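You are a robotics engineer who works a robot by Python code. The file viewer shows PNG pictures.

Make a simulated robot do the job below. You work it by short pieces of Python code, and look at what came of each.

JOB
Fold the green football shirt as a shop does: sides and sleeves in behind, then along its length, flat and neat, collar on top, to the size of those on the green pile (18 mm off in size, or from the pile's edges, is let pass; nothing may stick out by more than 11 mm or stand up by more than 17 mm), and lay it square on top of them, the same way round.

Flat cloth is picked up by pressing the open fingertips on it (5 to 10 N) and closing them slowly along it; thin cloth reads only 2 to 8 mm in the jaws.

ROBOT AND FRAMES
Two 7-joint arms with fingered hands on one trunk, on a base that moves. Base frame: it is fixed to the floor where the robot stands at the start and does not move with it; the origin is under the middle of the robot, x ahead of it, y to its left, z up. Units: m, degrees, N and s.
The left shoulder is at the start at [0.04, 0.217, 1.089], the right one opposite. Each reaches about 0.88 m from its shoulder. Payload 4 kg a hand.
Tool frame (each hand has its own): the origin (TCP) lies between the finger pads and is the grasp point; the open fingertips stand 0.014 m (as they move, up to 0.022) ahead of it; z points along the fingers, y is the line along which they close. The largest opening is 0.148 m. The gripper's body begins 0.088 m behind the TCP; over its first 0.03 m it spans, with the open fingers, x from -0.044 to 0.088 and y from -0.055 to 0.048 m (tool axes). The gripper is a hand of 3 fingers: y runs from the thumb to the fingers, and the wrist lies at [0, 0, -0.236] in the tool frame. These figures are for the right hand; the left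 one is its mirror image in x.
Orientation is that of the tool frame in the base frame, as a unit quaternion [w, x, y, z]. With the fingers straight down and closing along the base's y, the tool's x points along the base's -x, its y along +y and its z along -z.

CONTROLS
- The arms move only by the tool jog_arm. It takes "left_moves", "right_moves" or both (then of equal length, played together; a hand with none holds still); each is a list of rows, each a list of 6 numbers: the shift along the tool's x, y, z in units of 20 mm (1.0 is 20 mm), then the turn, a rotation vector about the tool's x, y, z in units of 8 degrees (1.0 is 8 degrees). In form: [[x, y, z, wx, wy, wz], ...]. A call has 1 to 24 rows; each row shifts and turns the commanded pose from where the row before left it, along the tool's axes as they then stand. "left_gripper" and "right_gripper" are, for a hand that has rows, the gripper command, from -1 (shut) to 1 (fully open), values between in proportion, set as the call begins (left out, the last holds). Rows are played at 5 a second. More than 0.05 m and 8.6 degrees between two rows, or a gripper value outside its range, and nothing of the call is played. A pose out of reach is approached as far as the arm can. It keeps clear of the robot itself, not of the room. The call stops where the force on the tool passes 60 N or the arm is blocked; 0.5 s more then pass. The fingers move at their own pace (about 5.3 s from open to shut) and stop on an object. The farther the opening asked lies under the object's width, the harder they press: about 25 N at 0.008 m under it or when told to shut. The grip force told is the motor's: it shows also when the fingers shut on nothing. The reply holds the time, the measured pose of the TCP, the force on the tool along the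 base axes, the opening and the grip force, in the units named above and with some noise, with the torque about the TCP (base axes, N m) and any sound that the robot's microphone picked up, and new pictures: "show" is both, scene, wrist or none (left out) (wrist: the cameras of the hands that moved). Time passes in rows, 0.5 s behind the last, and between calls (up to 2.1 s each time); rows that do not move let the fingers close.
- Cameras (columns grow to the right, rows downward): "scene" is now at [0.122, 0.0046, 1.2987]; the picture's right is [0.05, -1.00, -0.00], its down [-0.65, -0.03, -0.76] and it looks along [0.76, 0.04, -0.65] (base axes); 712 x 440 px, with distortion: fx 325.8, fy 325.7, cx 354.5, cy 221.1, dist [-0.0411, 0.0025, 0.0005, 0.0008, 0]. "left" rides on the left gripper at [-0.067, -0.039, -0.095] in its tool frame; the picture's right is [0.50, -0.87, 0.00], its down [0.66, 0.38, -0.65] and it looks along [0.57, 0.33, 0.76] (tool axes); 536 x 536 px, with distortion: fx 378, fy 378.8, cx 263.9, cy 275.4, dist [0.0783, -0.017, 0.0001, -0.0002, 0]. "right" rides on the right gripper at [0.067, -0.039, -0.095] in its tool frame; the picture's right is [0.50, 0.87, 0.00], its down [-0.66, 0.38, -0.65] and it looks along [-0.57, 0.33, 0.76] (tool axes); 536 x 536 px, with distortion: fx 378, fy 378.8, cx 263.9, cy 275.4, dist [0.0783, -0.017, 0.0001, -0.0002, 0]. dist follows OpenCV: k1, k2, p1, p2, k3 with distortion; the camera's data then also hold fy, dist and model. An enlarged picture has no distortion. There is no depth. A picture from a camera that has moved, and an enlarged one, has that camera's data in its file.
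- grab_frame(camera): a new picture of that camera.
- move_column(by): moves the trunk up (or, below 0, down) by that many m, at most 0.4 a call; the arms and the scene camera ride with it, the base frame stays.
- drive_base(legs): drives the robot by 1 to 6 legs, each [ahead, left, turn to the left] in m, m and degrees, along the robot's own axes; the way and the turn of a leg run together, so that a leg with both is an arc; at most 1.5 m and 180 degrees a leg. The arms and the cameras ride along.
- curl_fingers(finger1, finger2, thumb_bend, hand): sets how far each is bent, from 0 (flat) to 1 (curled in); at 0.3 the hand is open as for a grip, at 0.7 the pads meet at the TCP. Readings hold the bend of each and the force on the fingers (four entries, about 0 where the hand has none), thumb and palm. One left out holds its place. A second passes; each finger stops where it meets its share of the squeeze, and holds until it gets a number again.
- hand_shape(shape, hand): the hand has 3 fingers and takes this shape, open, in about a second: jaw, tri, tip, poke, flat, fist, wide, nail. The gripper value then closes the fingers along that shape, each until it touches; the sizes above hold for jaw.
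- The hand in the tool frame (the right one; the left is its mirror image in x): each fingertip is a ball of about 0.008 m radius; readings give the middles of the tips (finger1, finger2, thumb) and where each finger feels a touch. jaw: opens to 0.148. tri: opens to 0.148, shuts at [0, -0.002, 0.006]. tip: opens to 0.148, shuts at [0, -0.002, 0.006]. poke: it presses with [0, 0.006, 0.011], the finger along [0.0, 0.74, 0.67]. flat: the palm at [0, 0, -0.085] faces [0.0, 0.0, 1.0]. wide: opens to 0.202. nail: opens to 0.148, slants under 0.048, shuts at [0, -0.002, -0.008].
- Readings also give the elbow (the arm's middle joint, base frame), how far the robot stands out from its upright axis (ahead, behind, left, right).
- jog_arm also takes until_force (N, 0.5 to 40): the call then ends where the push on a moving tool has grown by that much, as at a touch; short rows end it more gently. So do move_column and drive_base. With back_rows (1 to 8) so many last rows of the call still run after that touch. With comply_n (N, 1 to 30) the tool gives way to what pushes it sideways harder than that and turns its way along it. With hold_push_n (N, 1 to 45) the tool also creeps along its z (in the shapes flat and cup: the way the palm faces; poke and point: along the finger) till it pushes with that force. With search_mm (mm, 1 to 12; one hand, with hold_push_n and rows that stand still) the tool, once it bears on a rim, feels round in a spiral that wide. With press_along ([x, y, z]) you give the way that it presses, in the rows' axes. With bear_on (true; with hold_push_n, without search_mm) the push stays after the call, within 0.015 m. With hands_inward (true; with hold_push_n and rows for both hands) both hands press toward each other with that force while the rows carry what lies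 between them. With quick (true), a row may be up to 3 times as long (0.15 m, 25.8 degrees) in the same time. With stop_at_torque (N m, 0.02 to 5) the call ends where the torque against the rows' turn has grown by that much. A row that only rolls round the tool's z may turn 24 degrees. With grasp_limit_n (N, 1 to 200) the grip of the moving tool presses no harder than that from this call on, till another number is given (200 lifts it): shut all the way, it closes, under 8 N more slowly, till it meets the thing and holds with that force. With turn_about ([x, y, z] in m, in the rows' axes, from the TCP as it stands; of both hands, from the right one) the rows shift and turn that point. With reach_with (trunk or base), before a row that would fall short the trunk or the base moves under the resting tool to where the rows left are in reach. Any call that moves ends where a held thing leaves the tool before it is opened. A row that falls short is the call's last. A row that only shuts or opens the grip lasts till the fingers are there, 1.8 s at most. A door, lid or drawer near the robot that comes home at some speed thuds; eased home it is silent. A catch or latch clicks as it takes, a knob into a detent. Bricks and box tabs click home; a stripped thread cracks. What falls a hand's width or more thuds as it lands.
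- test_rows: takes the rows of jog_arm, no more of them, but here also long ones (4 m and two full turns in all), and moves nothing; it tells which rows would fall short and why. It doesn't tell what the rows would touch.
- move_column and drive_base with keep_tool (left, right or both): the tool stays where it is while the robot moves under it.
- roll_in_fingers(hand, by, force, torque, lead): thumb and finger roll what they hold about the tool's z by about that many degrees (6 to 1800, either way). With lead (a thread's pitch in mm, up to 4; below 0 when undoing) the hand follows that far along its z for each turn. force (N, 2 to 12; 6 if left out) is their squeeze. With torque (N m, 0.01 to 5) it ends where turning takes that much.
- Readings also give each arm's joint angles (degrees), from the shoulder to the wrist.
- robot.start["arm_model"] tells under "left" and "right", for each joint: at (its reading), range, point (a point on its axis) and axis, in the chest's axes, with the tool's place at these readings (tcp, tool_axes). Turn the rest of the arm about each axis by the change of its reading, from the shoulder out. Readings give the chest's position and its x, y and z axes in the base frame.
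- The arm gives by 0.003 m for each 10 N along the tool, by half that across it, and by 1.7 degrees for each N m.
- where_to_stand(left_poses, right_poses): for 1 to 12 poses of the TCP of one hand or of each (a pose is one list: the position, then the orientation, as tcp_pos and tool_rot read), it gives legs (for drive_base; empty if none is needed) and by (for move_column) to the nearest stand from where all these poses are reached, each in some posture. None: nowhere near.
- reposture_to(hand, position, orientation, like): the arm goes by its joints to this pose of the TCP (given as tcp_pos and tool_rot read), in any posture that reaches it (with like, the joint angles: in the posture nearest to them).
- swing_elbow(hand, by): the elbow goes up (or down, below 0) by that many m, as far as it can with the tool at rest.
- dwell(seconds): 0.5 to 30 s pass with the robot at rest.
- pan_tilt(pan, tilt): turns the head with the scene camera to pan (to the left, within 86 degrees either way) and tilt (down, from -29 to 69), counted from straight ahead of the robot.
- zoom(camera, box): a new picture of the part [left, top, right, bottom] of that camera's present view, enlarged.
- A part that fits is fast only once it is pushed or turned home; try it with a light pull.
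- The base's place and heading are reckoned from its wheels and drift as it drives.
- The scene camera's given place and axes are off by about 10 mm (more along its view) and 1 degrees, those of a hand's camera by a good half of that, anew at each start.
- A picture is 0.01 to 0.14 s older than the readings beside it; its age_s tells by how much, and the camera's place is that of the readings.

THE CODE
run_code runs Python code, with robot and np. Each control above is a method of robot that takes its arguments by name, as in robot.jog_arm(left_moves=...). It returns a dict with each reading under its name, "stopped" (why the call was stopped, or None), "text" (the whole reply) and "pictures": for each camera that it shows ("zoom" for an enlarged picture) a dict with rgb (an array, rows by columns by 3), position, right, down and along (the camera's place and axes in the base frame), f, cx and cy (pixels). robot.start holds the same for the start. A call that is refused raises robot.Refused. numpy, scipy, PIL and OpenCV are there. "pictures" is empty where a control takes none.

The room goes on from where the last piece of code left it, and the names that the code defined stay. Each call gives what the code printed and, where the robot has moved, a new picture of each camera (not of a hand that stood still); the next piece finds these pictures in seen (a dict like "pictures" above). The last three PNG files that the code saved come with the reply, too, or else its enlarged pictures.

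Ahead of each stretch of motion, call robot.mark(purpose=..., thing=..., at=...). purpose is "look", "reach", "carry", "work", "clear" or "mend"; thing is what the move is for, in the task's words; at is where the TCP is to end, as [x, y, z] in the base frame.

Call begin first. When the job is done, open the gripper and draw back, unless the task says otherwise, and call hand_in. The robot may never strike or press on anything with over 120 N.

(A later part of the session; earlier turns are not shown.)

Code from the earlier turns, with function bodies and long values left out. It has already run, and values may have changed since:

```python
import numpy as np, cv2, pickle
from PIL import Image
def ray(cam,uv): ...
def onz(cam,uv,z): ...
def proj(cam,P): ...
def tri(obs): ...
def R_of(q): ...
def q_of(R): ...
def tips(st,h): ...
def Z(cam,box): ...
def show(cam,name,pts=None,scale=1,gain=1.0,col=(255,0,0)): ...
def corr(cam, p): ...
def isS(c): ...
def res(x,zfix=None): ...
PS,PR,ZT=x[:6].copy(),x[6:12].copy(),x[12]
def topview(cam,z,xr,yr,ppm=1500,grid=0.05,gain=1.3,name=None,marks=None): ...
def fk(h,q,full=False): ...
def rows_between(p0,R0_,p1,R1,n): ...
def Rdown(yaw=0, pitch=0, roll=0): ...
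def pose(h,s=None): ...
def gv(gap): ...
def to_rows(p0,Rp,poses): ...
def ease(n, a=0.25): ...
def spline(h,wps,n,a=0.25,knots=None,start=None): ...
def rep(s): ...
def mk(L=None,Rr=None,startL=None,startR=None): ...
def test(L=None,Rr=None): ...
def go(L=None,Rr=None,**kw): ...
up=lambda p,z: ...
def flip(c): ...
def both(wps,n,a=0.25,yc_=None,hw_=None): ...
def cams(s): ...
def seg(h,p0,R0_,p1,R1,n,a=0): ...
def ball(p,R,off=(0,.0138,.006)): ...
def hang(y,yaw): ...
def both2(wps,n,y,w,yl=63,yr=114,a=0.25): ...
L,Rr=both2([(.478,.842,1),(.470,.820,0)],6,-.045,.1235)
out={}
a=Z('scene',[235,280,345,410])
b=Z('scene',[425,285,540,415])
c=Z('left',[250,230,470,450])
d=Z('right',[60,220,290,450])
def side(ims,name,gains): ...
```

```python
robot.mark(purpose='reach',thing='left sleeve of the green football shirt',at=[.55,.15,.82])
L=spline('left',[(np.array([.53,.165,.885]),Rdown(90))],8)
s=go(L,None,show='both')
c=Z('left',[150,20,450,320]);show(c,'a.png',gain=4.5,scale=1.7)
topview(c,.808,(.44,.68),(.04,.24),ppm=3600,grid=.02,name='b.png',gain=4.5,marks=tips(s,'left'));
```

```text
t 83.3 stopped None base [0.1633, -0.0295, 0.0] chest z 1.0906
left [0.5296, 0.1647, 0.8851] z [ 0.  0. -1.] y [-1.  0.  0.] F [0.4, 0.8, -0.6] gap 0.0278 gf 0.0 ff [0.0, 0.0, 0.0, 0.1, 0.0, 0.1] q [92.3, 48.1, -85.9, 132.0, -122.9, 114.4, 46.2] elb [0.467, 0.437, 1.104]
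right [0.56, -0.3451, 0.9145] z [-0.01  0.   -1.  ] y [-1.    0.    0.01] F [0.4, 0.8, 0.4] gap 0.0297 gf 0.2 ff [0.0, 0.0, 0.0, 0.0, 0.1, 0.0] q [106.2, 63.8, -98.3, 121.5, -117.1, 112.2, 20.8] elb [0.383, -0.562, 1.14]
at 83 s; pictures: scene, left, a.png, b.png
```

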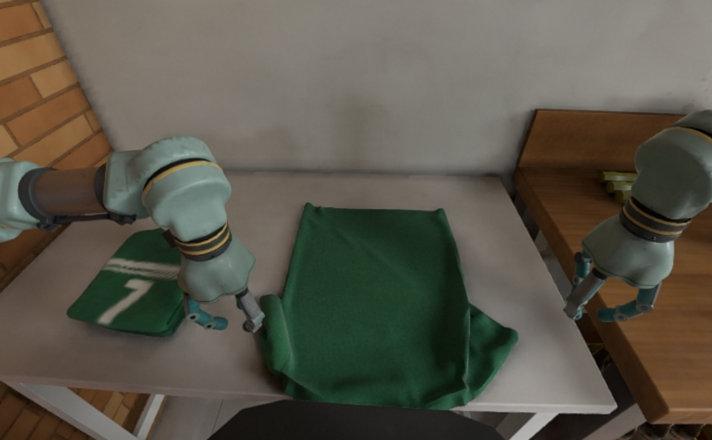

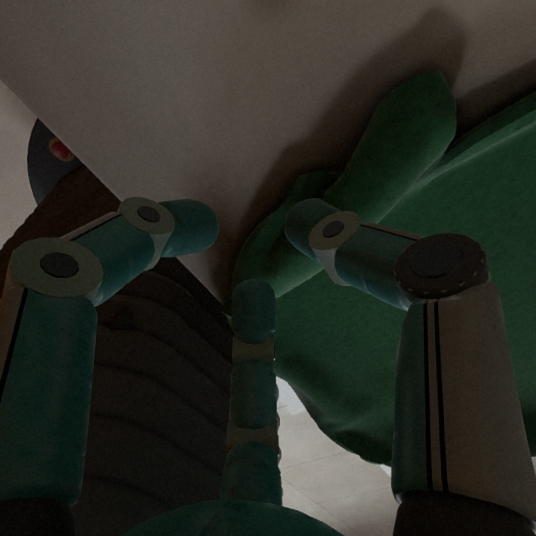

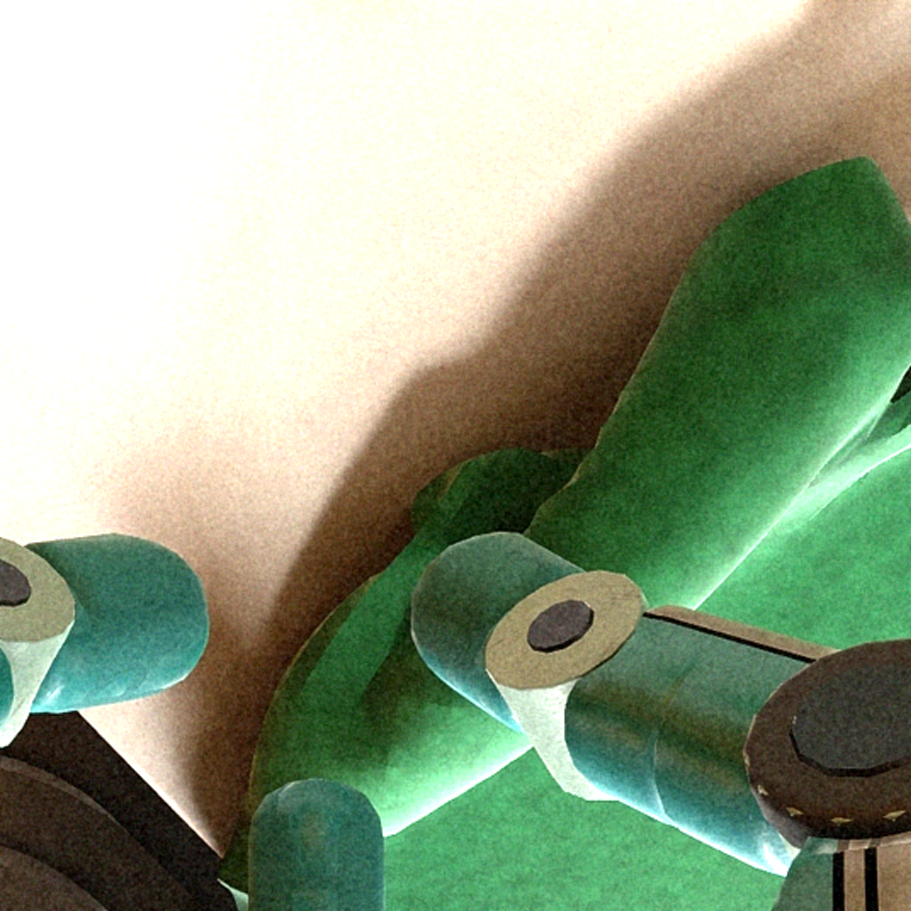

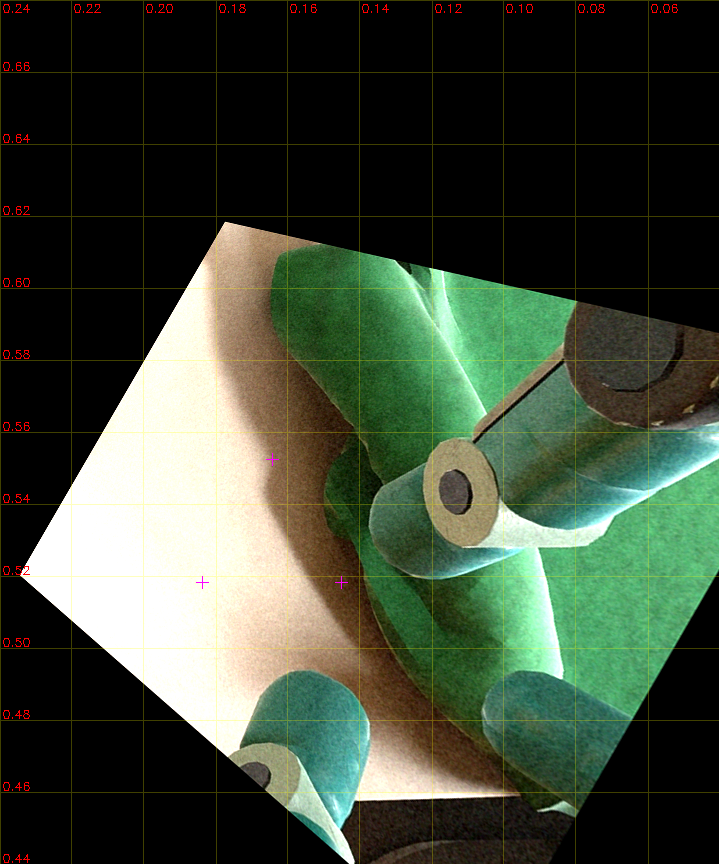

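```python
robot.mark(purpose='mend',thing='spread the sleeves of the green football shirt',at=[.535,-.295,.817])
cL=np.array([.552,.1615,0]);cR=np.array([.560,-.250,0])
L=spline('left',[(up(cL,.85),Rdown(90)),(up(cL,.823),Rdown(90))],10)+[(up(cL,z),Rdown(90)) for z in (.82,.817,.814,.811)]
Rr=spline('right',[(up(cR+[0,-.01,0],.86),Rdown(90)),(up(cR,.823),Rdown(90))],10)+[(up(cR,z),Rdown(90)) for z in (.82,.817,.814,.811)]
s=go(L[:10],Rr[:10])
s=go(L[10:],Rr[10:],until_force=3.5)
a=Z('scene',[210,150,560,420]);show(a,'a.png',gain=1.6)
```

```text
t 85.9 stopped None base [0.1633, -0.0295, 0.0] chest z 1.0908
left [0.5526, 0.161, 0.8229] z [ 0.  0. -1.] y [-1.  0.  0.] F [0.4, 0.2, -0.1] gap 0.0278 gf 0.1 ff [0.0, 0.0, 0.1, 0.0, 0.0, 0.0] q [85.0, 46.5, -90.1, 127.1, -129.9, 108.3, 45.8] elb [0.473, 0.43, 1.068]
right [0.56, -0.2491, 0.823] z [ 0.01 -0.   -1.  ] y [-1.    0.   -0.01] F [0.5, 0.7, 1.2] gap 0.0297 gf 0.1 ff [0.1, 0.0, 0.0, 0.0, 0.0, 0.0] q [91.6, 50.2, -98.6, 125.9, -124.8, 100.3, 45.1] elb [0.458, -0.509, 1.095]
t 87.3 stopped stopped in row 4 (right hand): the force on the tool changed by as much as was asked; the commanded pose now lies on the row's line, as far along as the tool got base [0.1633, -0.0295, 0.0] chest z 1.0908
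left [0.5521, 0.1617, 0.8172] z [ 0.   -0.01 -1.  ] y [-1. -0. -0.] F [0.0, 0.0, 1.5] gap 0.0281 gf 0.0 ff [0.1, 0.1, 0.0, 0.0, 0.0, 0.1] q [84.0, 47.0, -90.0, 127.2, -130.4, 107.4, 46.2] elb [0.471, 0.432, 1.063]
right [0.5603, -0.2501, 0.8168] z [ 0.  0. -1.] y [-1.   -0.01 -0.  ] F [0.5, 0.6, 2.8] gap 0.0297 gf 0.0 ff [0.0, 0.0, 0.0, 0.1, 0.0, 0.0] q [90.9, 50.3, -98.9, 125.7, -125.4, 99.6, 44.6] elb [0.458, -0.51, 1.091]
at 87 s; pictures: scene, right, left, a.png
```

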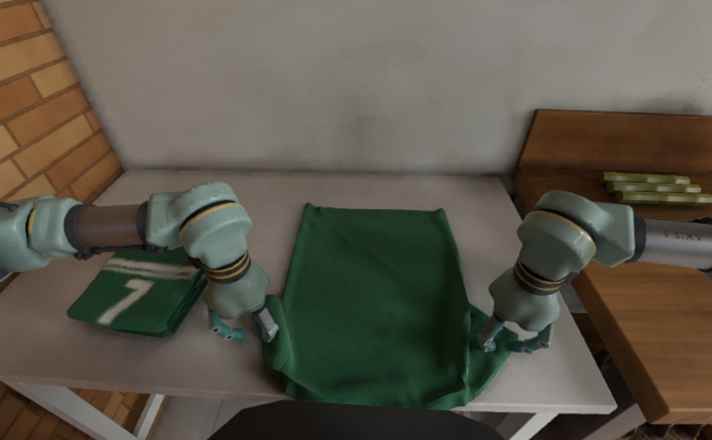

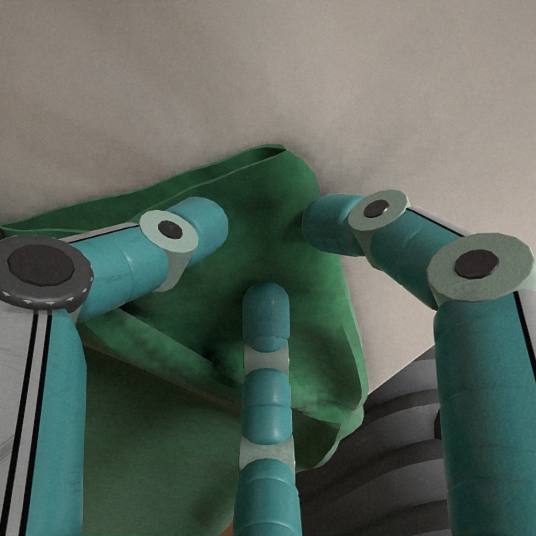

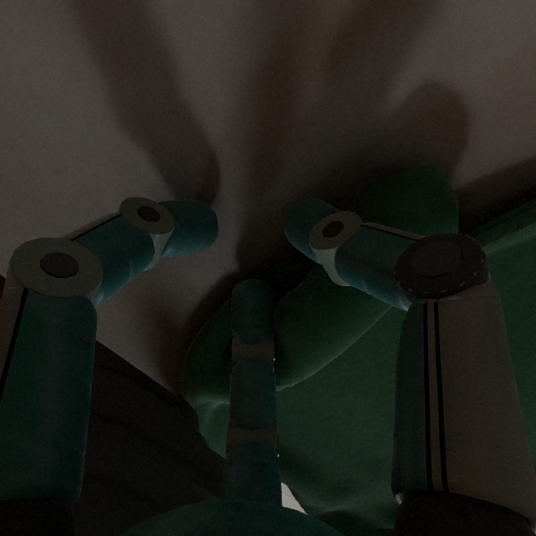

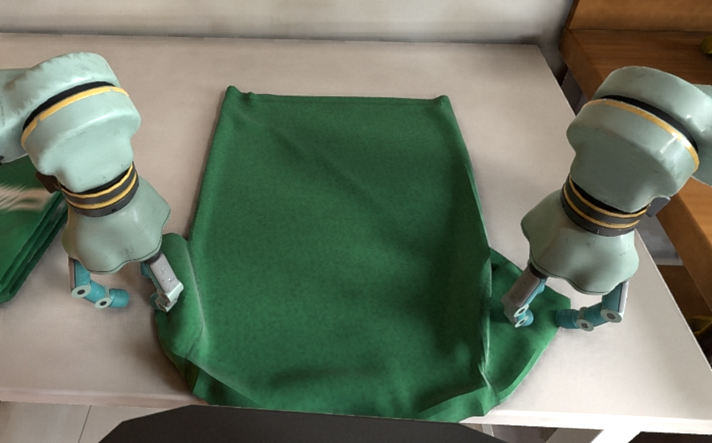

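```python
pl,_=pose('left');pr,_=pose('right')
L=spline('left',[(up([.541,.187],pl[2]),Rdown(90)),(up([.523,.210],pl[2]),Rdown(90))],11,a=.15)
Rr=spline('right',[(up([.544,-.271],pr[2]),Rdown(81)),(up([.524,-.287],pr[2]),Rdown(72))],11,a=.15)
s=go([(pl,Rdown(90))]+L,[(pr,Rdown(90))]+Rr,hold_push_n=3.5)
a=Z('scene',[210,150,560,420]);show(a,'a.png',gain=1.6)
topview(corr(a,PS),ZT,(.4,1.02),(-.38,.28),ppm=1400,name='b.png');
```

```text
t 90.4 stopped None base [0.1633, -0.0295, 0.0] chest z 1.0908
left [0.5237, 0.2101, 0.8144] z [ 0.  0. -1.] y [-1. -0. -0.] F [1.2, -1.0, 2.2] gap 0.0313 gf 0.1 ff [0.3, 1.5, 0.1, 0.1, 0.5, 0.1] q [83.7, 56.3, -91.0, 133.1, -131.1, 106.6, 43.3] elb [0.428, 0.473, 1.066]
right [0.5245, -0.2867, 0.817] z [-0.  0. -1.] y [-0.95  0.31  0.  ] F [1.4, 1.6, 3.9] gap 0.0289 gf 0.1 ff [0.0, 0.0, 0.1, 0.1, 0.0, 0.1] q [88.7, 58.8, -96.7, 132.5, -127.6, 102.0, 60.5] elb [0.416, -0.545, 1.083]
at 90 s; pictures: scene, right, left, a.png, b.png
```

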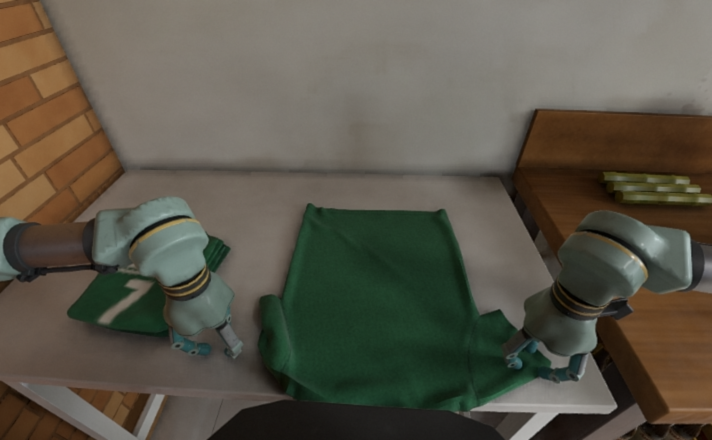

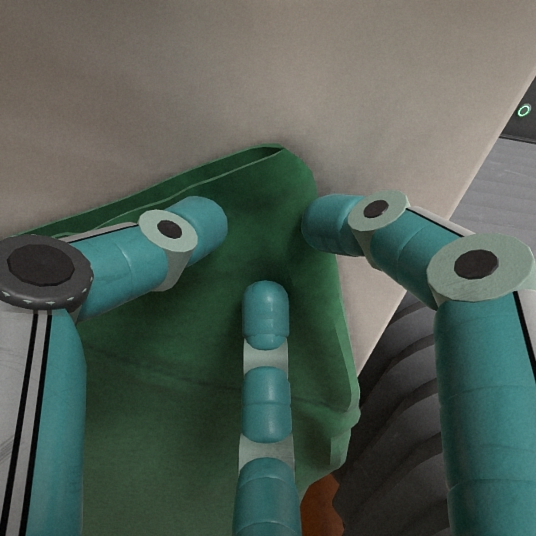

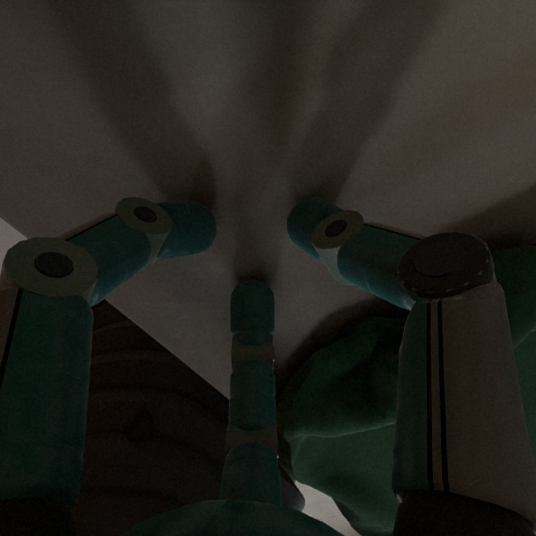

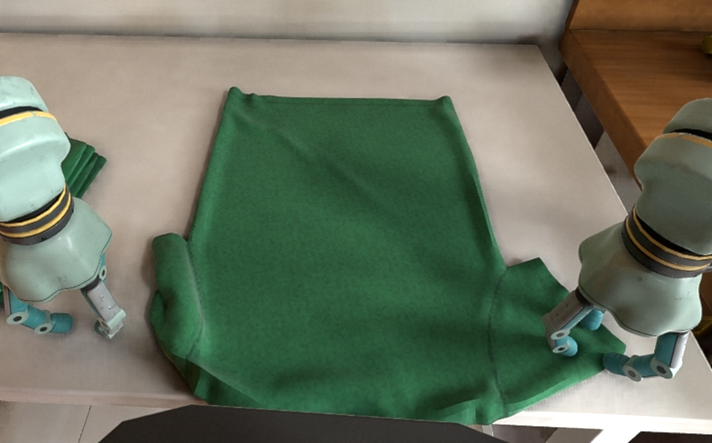

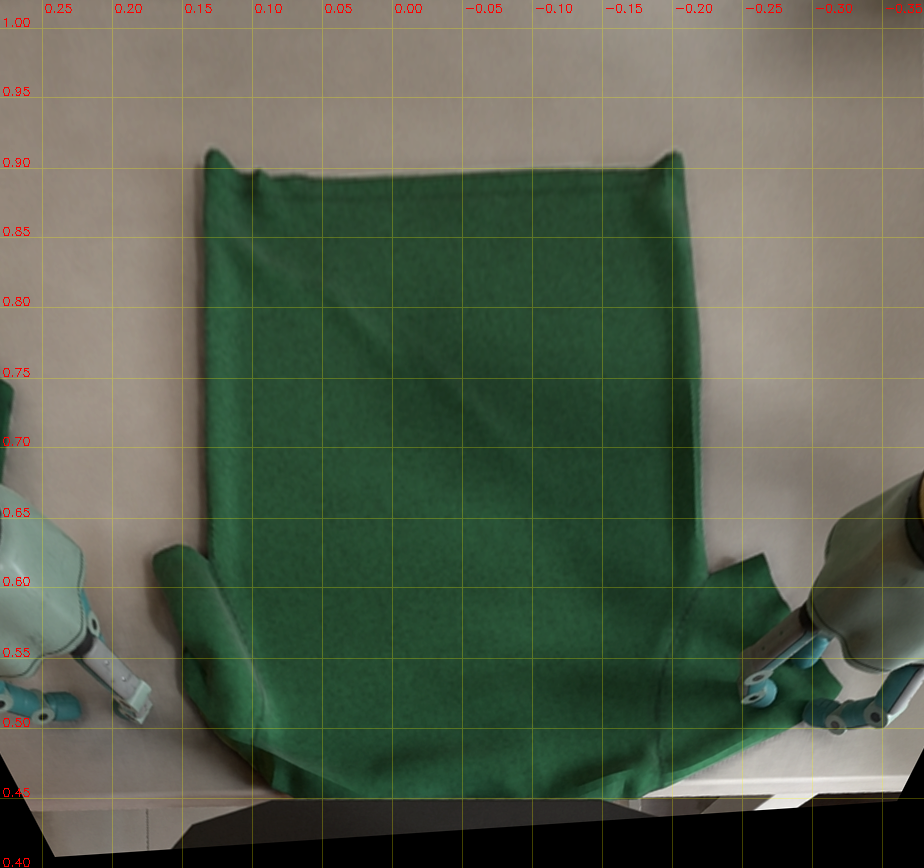

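```python
robot.mark(purpose='mend',thing='spread the left sleeve of the green football shirt',at=[.527,.175,.817])
L=spline('left',[(np.array([.535,.18,.85]),Rdown(88)),(np.array([.551,.133,.852]),Rdown(85)),(np.array([.547,.140,.824]),Rdown(85))],12)
s=go(L,None)
s=go([(np.array([.5465,.141,z]),Rdown(85)) for z in (.821,.818,.815,.812)],None,until_force=4)
pl,_=pose('left')
L=spline('left',[(up([.539,.158],pl[2]),Rdown(96)),(up([.527,.175],pl[2]),Rdown(107))],9,a=.15)
s=go(L,None,hold_push_n=4.5)
a=Z('scene',[210,150,560,420]);show(a,'a.png',gain=1.6)
c=Z('left',[100,20,536,456]);show(c,'b.png',gain=4.5,scale=1.5)
```

```text
t 93.4 stopped None base [0.1633, -0.0295, 0.0] chest z 1.0908
left [0.5458, 0.1399, 0.8228] z [-0. -0. -1.] y [-1.    0.09  0.  ] F [0.1, -0.1, 0.8] gap 0.0294 gf 0.2 ff [0.0, 0.0, 0.0, 0.1, 0.1, 0.1] q [84.7, 43.4, -89.9, 127.9, -130.0, 108.6, 44.8] elb [0.486, 0.415, 1.065]
right [0.5238, -0.2873, 0.8163] z [-0. -0. -1.] y [-0.95  0.31  0.  ] F [0.4, 0.7, 2.3] gap 0.024 gf 1.0 ff [0.1, 0.0, 0.0, 0.0, 0.0, 0.0] q [88.7, 58.8, -96.8, 132.6, -127.7, 102.1, 60.5] elb [0.416, -0.544, 1.083]
t 94.9 stopped stopped in row 4 (left hand): the force on the tool changed by as much as was asked; the commanded pose now lies on the row's line, as far along as the tool got base [0.1633, -0.0295, 0.0] chest z 1.0908
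left [0.5469, 0.1406, 0.8183] z [ 0.01  0.01 -1.  ] y [-1.    0.09 -0.01] F [-0.2, 0.0, 2.9] gap 0.0308 gf 0.1 ff [0.0, 0.1, 0.0, 0.0, 0.0, 0.0] q [84.4, 43.2, -90.5, 127.9, -131.2, 108.5, 45.1] elb [0.487, 0.414, 1.063]
right [0.5237, -0.2872, 0.8162] z [-0. -0. -1.] y [-0.95  0.31  0.  ] F [0.5, 1.0, 2.8] gap 0.024 gf 0.4 ff [0.1, 0.0, 0.0, 0.1, 0.0, 0.0] q [88.7, 58.7, -96.8, 132.5, -127.6, 102.1, 60.5] elb [0.416, -0.544, 1.083]
t 97.3 stopped None base [0.1633, -0.0295, 0.0] chest z 1.0908
left [0.5277, 0.1749, 0.8182] z [-0.   -0.01 -1.  ] y [-0.96 -0.29  0.  ] F [0.9, -2.0, 3.5] gap 0.03 gf 0.1 ff [0.0, 0.0, 0.1, 0.0, 0.0, 0.0] q [80.8, 50.4, -86.3, 132.3, -132.6, 110.7, 62.6] elb [0.454, 0.448, 1.052]
right [0.5237, -0.2872, 0.8163] z [-0.  0. -1.] y [-0.95  0.31  0.  ] F [0.4, 1.2, 2.9] gap 0.024 gf 0.1 ff [0.0, 0.1, 0.0, 0.0, 0.0, 0.0] q [88.7, 58.7, -96.8, 132.5, -127.6, 102.1, 60.5] elb [0.416, -0.544, 1.083]
at 97 s; pictures: scene, right, left, a.png, b.png
```

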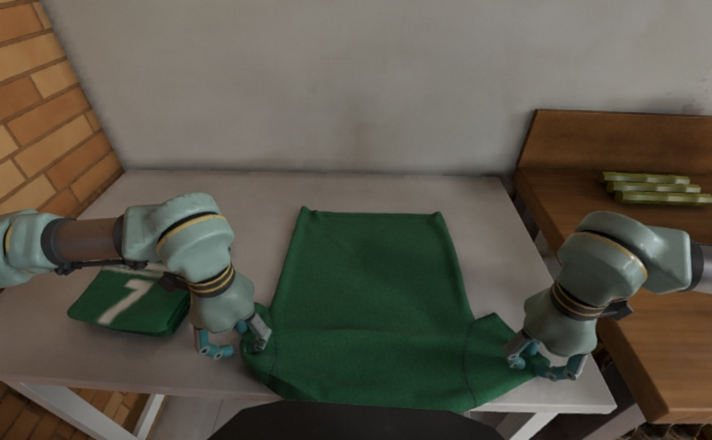

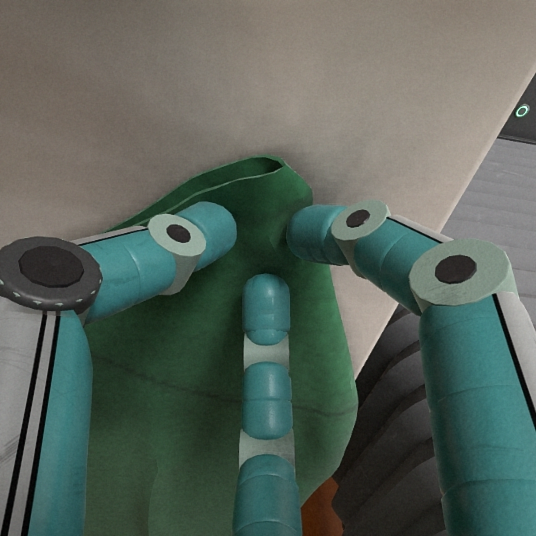

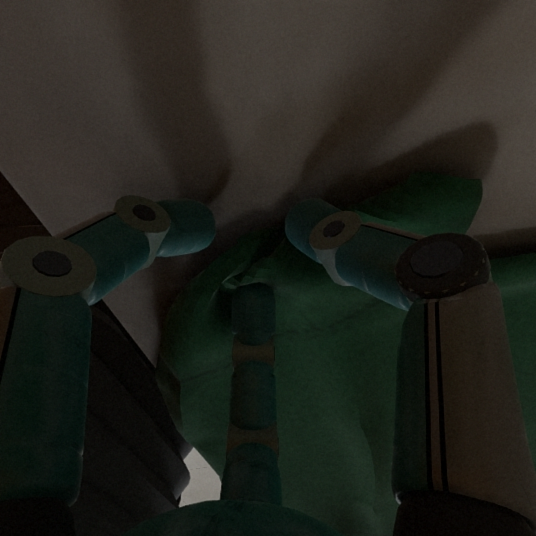

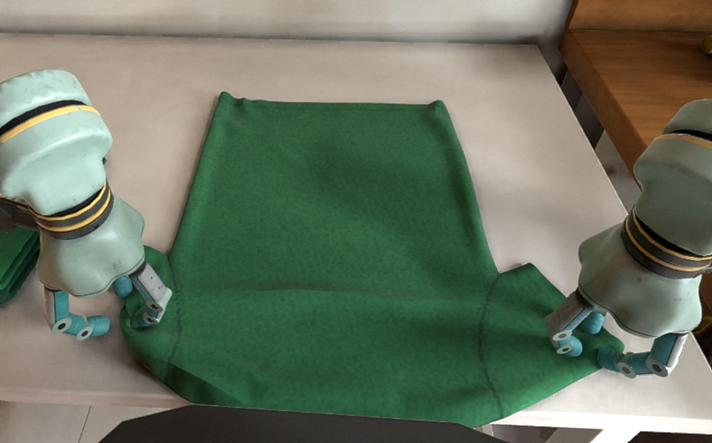

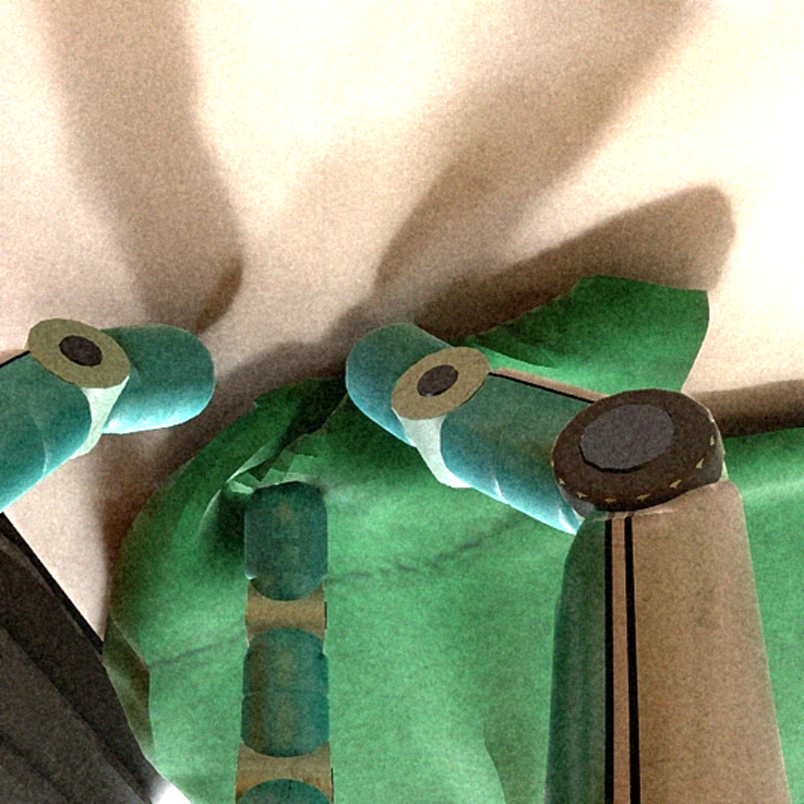

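```python
robot.mark(purpose='mend',thing='lift the left sleeve of the green football shirt to free its end',at=[.535,.14,.905])
pl,Rl=pose('left')
L=[(pl+np.array([.002,-.015,0])*f,Rl) for f in (.25,.55,.85,1,1,1,1,1)]
s=go(L,None,left_gripper=-1,hold_push_n=6)
L=spline('left',[(np.array([.532,.153,.86]),Rdown(102)),(np.array([.537,.138,.905]),Rdown(97))],9)
s=go(L,None)
a=Z('scene',[180,230,400,420]);show(a,'a.png',gain=1.8,scale=1.5)
```

```text
t 99.3 stopped None base [0.1633, -0.0295, 0.0] chest z 1.0908
left [0.5298, 0.1604, 0.8174] z [-0.   -0.01 -1.  ] y [-0.96 -0.29  0.  ] F [0.1, -0.2, 4.4] gap 0.0 gf 25.3 ff [0.0, 0.0, 0.1, 0.0, 0.0, 0.0] q [80.7, 47.7, -86.3, 131.7, -133.1, 111.4, 64.3] elb [0.466, 0.435, 1.05]
right [0.5236, -0.2875, 0.8165] z [-0. -0. -1.] y [-0.95  0.31  0.  ] F [0.4, 1.6, 1.9] gap 0.0238 gf 0.5 ff [0.0, 0.0, 0.0, 0.0, 0.0, 0.1] q [88.7, 58.8, -96.8, 132.5, -127.6, 102.1, 60.4] elb [0.416, -0.545, 1.083]
t 101.6 stopped None base [0.1633, -0.0295, 0.0] chest z 1.0908
left [0.5368, 0.1379, 0.9027] z [-0.    0.01 -1.  ] y [-0.99 -0.12  0.  ] F [0.0, -0.2, -1.0] gap 0.0 gf 24.7 ff [0.0, 0.0, 0.0, 0.0, 0.0, 0.0] q [92.6, 42.6, -82.6, 129.2, -122.7, 118.5, 54.2] elb [0.49, 0.411, 1.109]
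right [0.5236, -0.2875, 0.8165] z [-0. -0. -1.] y [-0.95  0.31  0.  ] F [0.3, 1.3, 2.0] gap 0.0238 gf 0.1 ff [0.1, 0.1, 0.0, 0.0, 0.1, 0.0] q [88.7, 58.8, -96.8, 132.6, -127.6, 102.1, 60.5] elb [0.416, -0.545, 1.083]
at 102 s; pictures: scene, left, a.png
```

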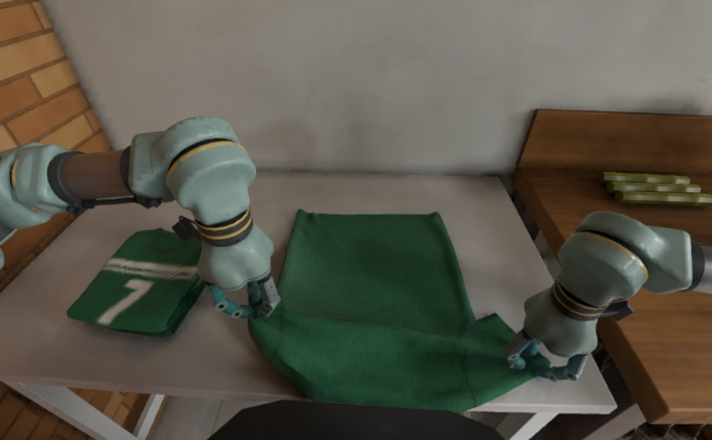

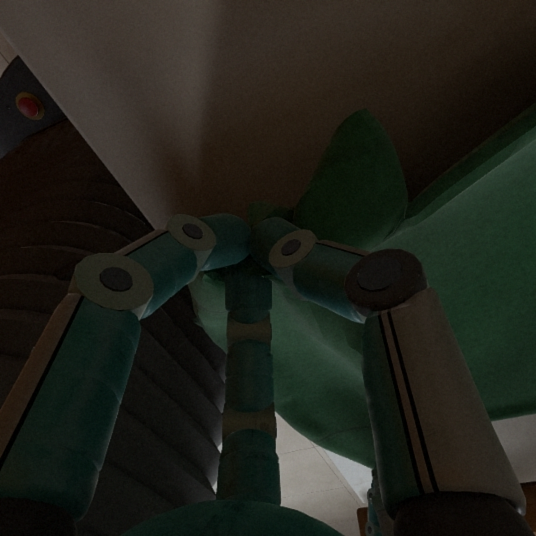

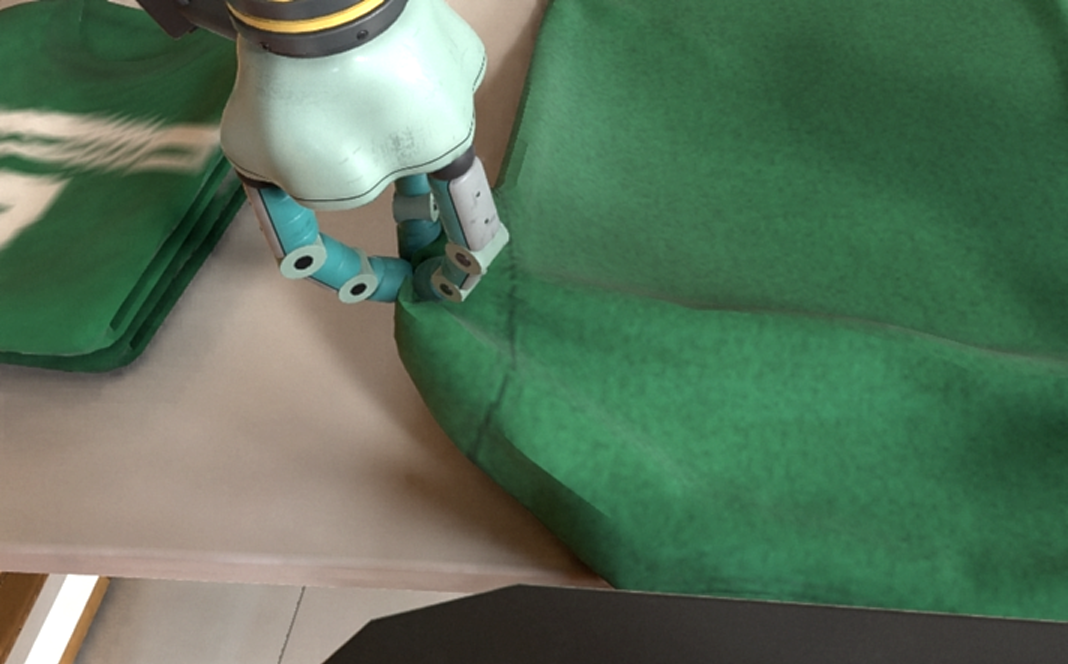

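```python
L=spline('left',[(np.array([.537,.142,.90]),Rdown(97,0,45))],9)
test(L,None)
s=go(L,None)
a=Z('scene',[180,230,400,420]);show(a,'a.png',gain=1.8,scale=1.5)
c=Z('left',[150,100,450,400]);show(c,'b.png',gain=5,scale=1.5)
```

```text
every row is in reach
left fingertips at the last pose, as now bent (base frame): [[0.532, 0.153, 0.901], [0.532, 0.14, 0.891], [0.545, 0.147, 0.897]]
t 104.5 stopped None base [0.1633, -0.0295, 0.0] chest z 1.0908
left [0.5365, 0.142, 0.9012] z [ 0.    0.7  -0.71] y [-0.99 -0.08 -0.09] F [-1.1, 1.6, -1.0] gap 0.0 gf 25.3 ff [0.0, 0.0, 0.0, 0.1, 0.1, 0.0] q [106.6, 11.6, -113.2, 117.8, -130.2, 140.7, 53.6] elb [0.553, 0.232, 1.184]
right [0.5237, -0.288, 0.8163] z [-0.  0. -1.] y [-0.95  0.31  0.  ] F [0.6, 1.6, 2.4] gap 0.024 gf 0.8 ff [0.0, 0.0, 0.1, 0.0, 0.0, 0.0] q [88.8, 58.8, -96.8, 132.7, -127.6, 102.1, 60.5] elb [0.416, -0.545, 1.083]
at 105 s; pictures: scene, left, a.png, b.png
```

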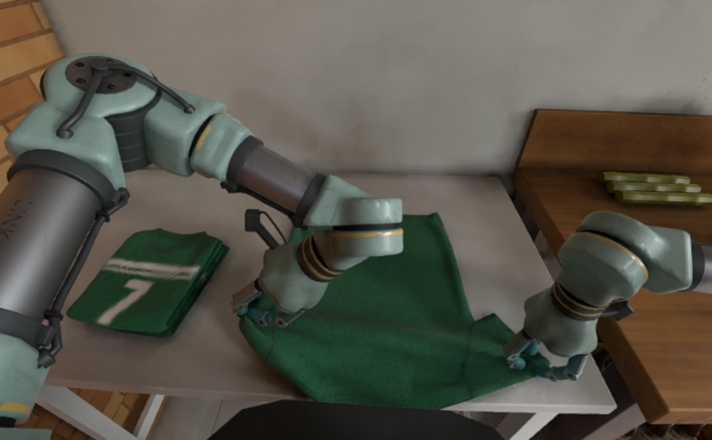

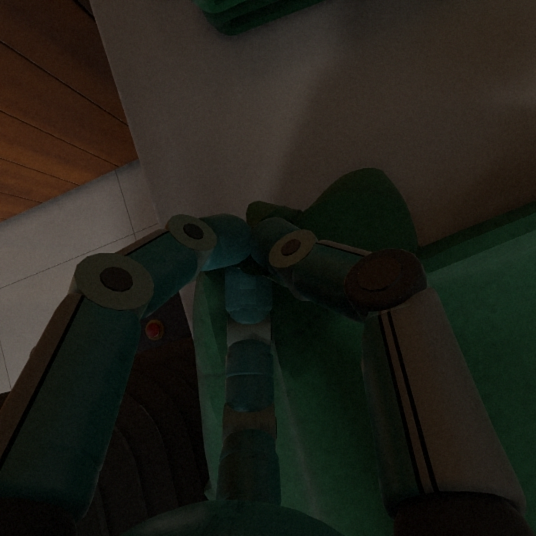

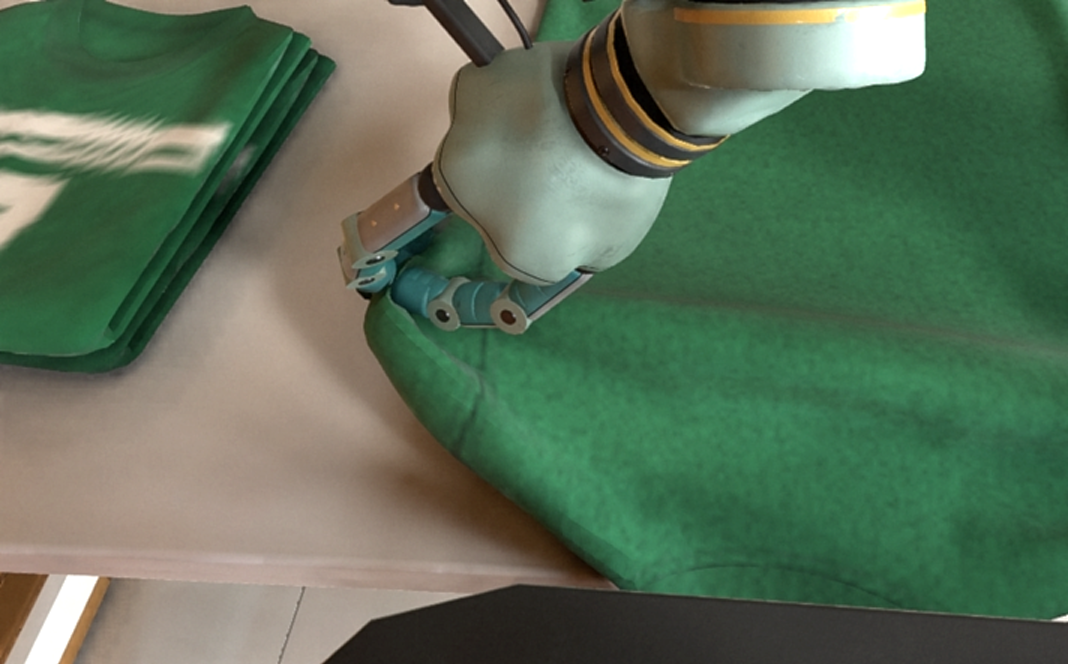

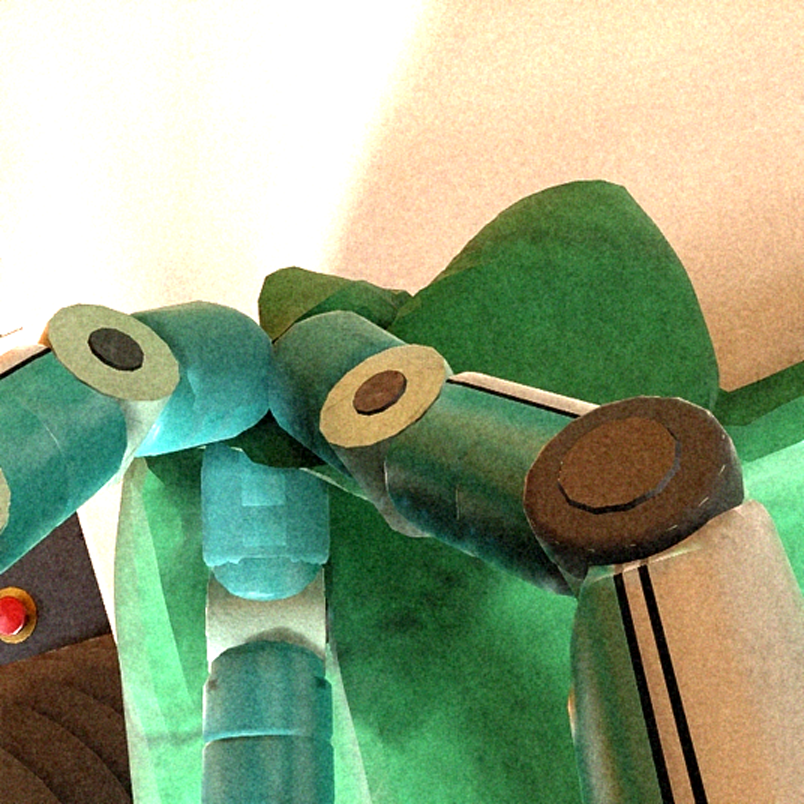

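```python
robot.mark(purpose='mend',thing='lay the left sleeve of the green football shirt out',at=[.535,.10,.828])
L=spline('left',[(np.array([.535,.163,.865]),Rdown(97,0,38)),(np.array([.535,.150,.842]),Rdown(97,0,32)),(np.array([.535,.098,.829]),Rdown(97,0,22))],15,a=.15)
s=go(L,None)
a=Z('scene',[180,230,400,420]);show(a,'a.png',gain=1.8,scale=1.5)
c=Z('left',[100,50,450,400]);show(c,'b.png',gain=5,scale=1.5)
```

```text
t 108.7 stopped None base [0.1633, -0.0295, 0.0] chest z 1.0941
left [0.5354, 0.0985, 0.8282] z [ 0.    0.38 -0.93] y [-0.99 -0.11 -0.05] F [-0.7, 1.6, 0.2] gap 0.0 gf 25.3 ff [0.0, 0.0, 0.0, 0.1, 0.0, 0.0] q [91.2, 20.4, -100.7, 121.2, -136.4, 128.2, 62.5] elb [0.554, 0.285, 1.096]
right [0.5236, -0.2879, 0.8163] z [-0.  0. -1.] y [-0.95  0.31  0.  ] F [0.4, 1.1, 2.7] gap 0.024 gf 0.6 ff [0.1, 0.1, 0.0, 0.0, 0.1, 0.1] q [88.3, 58.8, -97.0, 132.6, -128.0, 101.8, 60.7] elb [0.416, -0.545, 1.085]
at 109 s; pictures: scene, left, a.png, b.png
```

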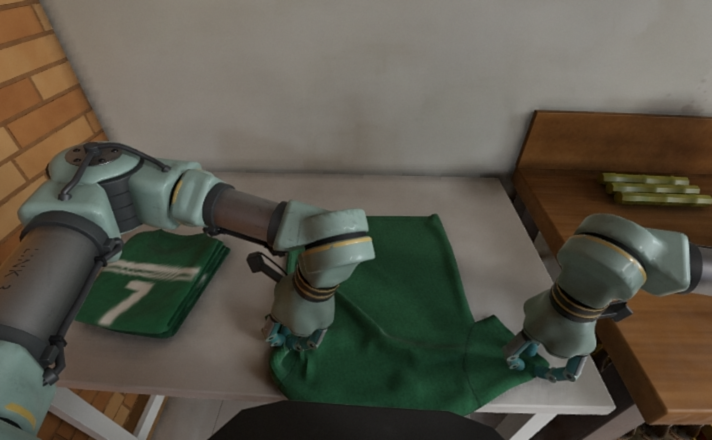

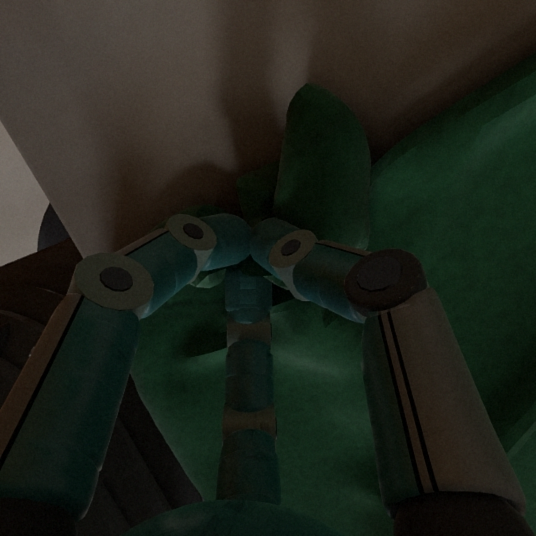

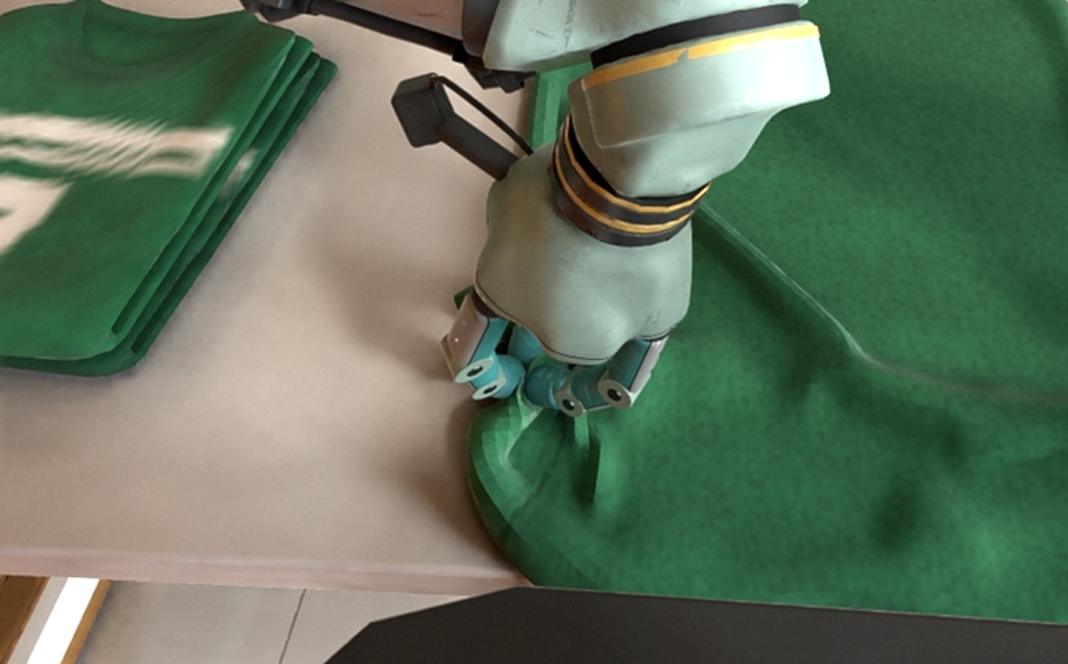

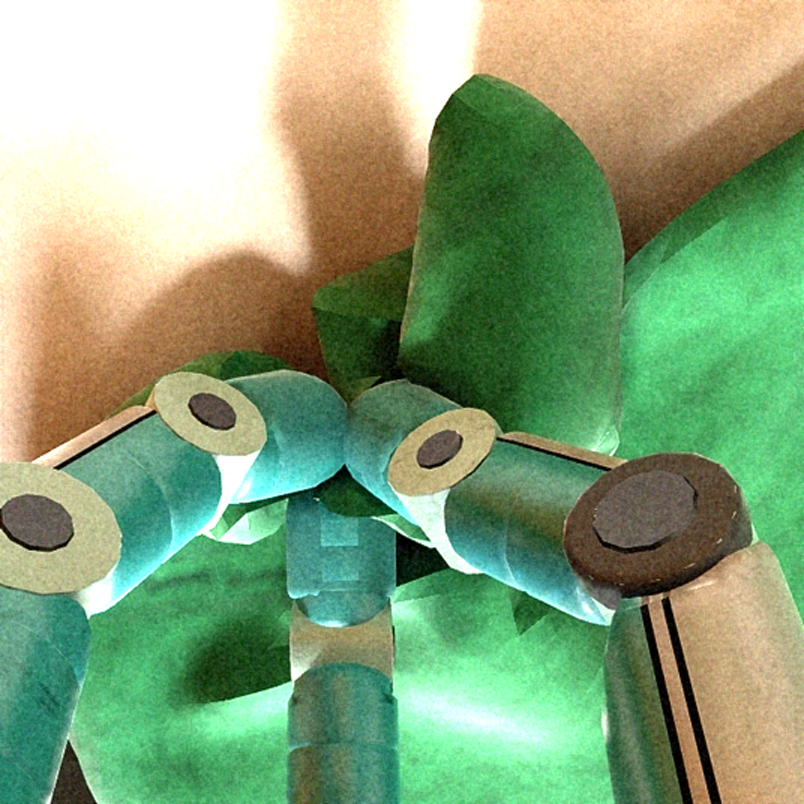

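```python
print(onz(c,[(315/1.5,305/1.5)],.806))
L=spline('left',[(np.array([.531,.084,.828]),Rdown(97,0,18))],4,a=0)
s=go(L,None)
p,R=pose('left')
L=[(p+[0,0,.001*i],R) for i in (1,2,3,4)]+spline('left',[(p+[-.002,.005,.04],Rdown(95,0,12)),(np.array([.52,.135,.89]),Rdown(90))],9,start=(p+[0,0,.004],R))
s=go(L,None,left_gripper=gv(.028))
a=Z('scene',[180,230,400,420]);show(a,'a.png',gain=1.8,scale=1.5)
c=Z('left',[120,0,500,380]);show(c,'b.png',gain=4.5,scale=1.5)
topview(c,.806,(.44,.68),(.0,.22),ppm=3600,grid=.02,name='c.png',gain=4.5,marks=tips(s,'left'));
```

```text
[[0.5319 0.1241 0.806 ]]
t 110.0 stopped None base [0.1633, -0.0295, 0.0] chest z 1.0941
left [0.5309, 0.0841, 0.8282] z [-0.    0.31 -0.95] y [-0.99 -0.12 -0.04] F [-0.2, 1.3, -0.2] gap 0.0 gf 25.0 ff [0.1, 0.0, 0.0, 0.0, 0.0, 0.0] q [89.4, 21.1, -97.6, 122.2, -135.8, 126.4, 64.0] elb [0.553, 0.289, 1.087]
right [0.5236, -0.288, 0.8164] z [-0.  0. -1.] y [-0.95  0.31  0.  ] F [0.2, 1.4, 2.3] gap 0.024 gf 0.3 ff [0.0, 0.0, 0.1, 0.0, 0.0, 0.1] q [88.3, 58.8, -97.0, 132.6, -128.0, 101.8, 60.6] elb [0.416, -0.545, 1.085]
t 113.2 stopped None base [0.1633, -0.0295, 0.0] chest z 1.0941
left [0.5201, 0.1353, 0.8902] z [ 0. -0. -1.] y [-1.  0. -0.] F [0.2, -0.3, -0.4] gap 0.0273 gf 0.0 ff [0.0, 0.0, 0.0, 0.1, 0.1, 0.0] q [90.2, 43.0, -82.7, 133.5, -124.4, 117.0, 51.4] elb [0.489, 0.413, 1.1]
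right [0.5236, -0.2877, 0.8164] z [-0. -0. -1.] y [-0.95  0.31  0.  ] F [0.3, 0.8, 2.4] gap 0.024 gf 0.5 ff [0.0, 0.1, 0.0, 0.0, 0.0, 0.0] q [88.3, 58.8, -97.0, 132.5, -128.0, 101.8, 60.6] elb [0.416, -0.545, 1.085]
at 113 s; pictures: scene, left, a.png, b.png, c.png
```

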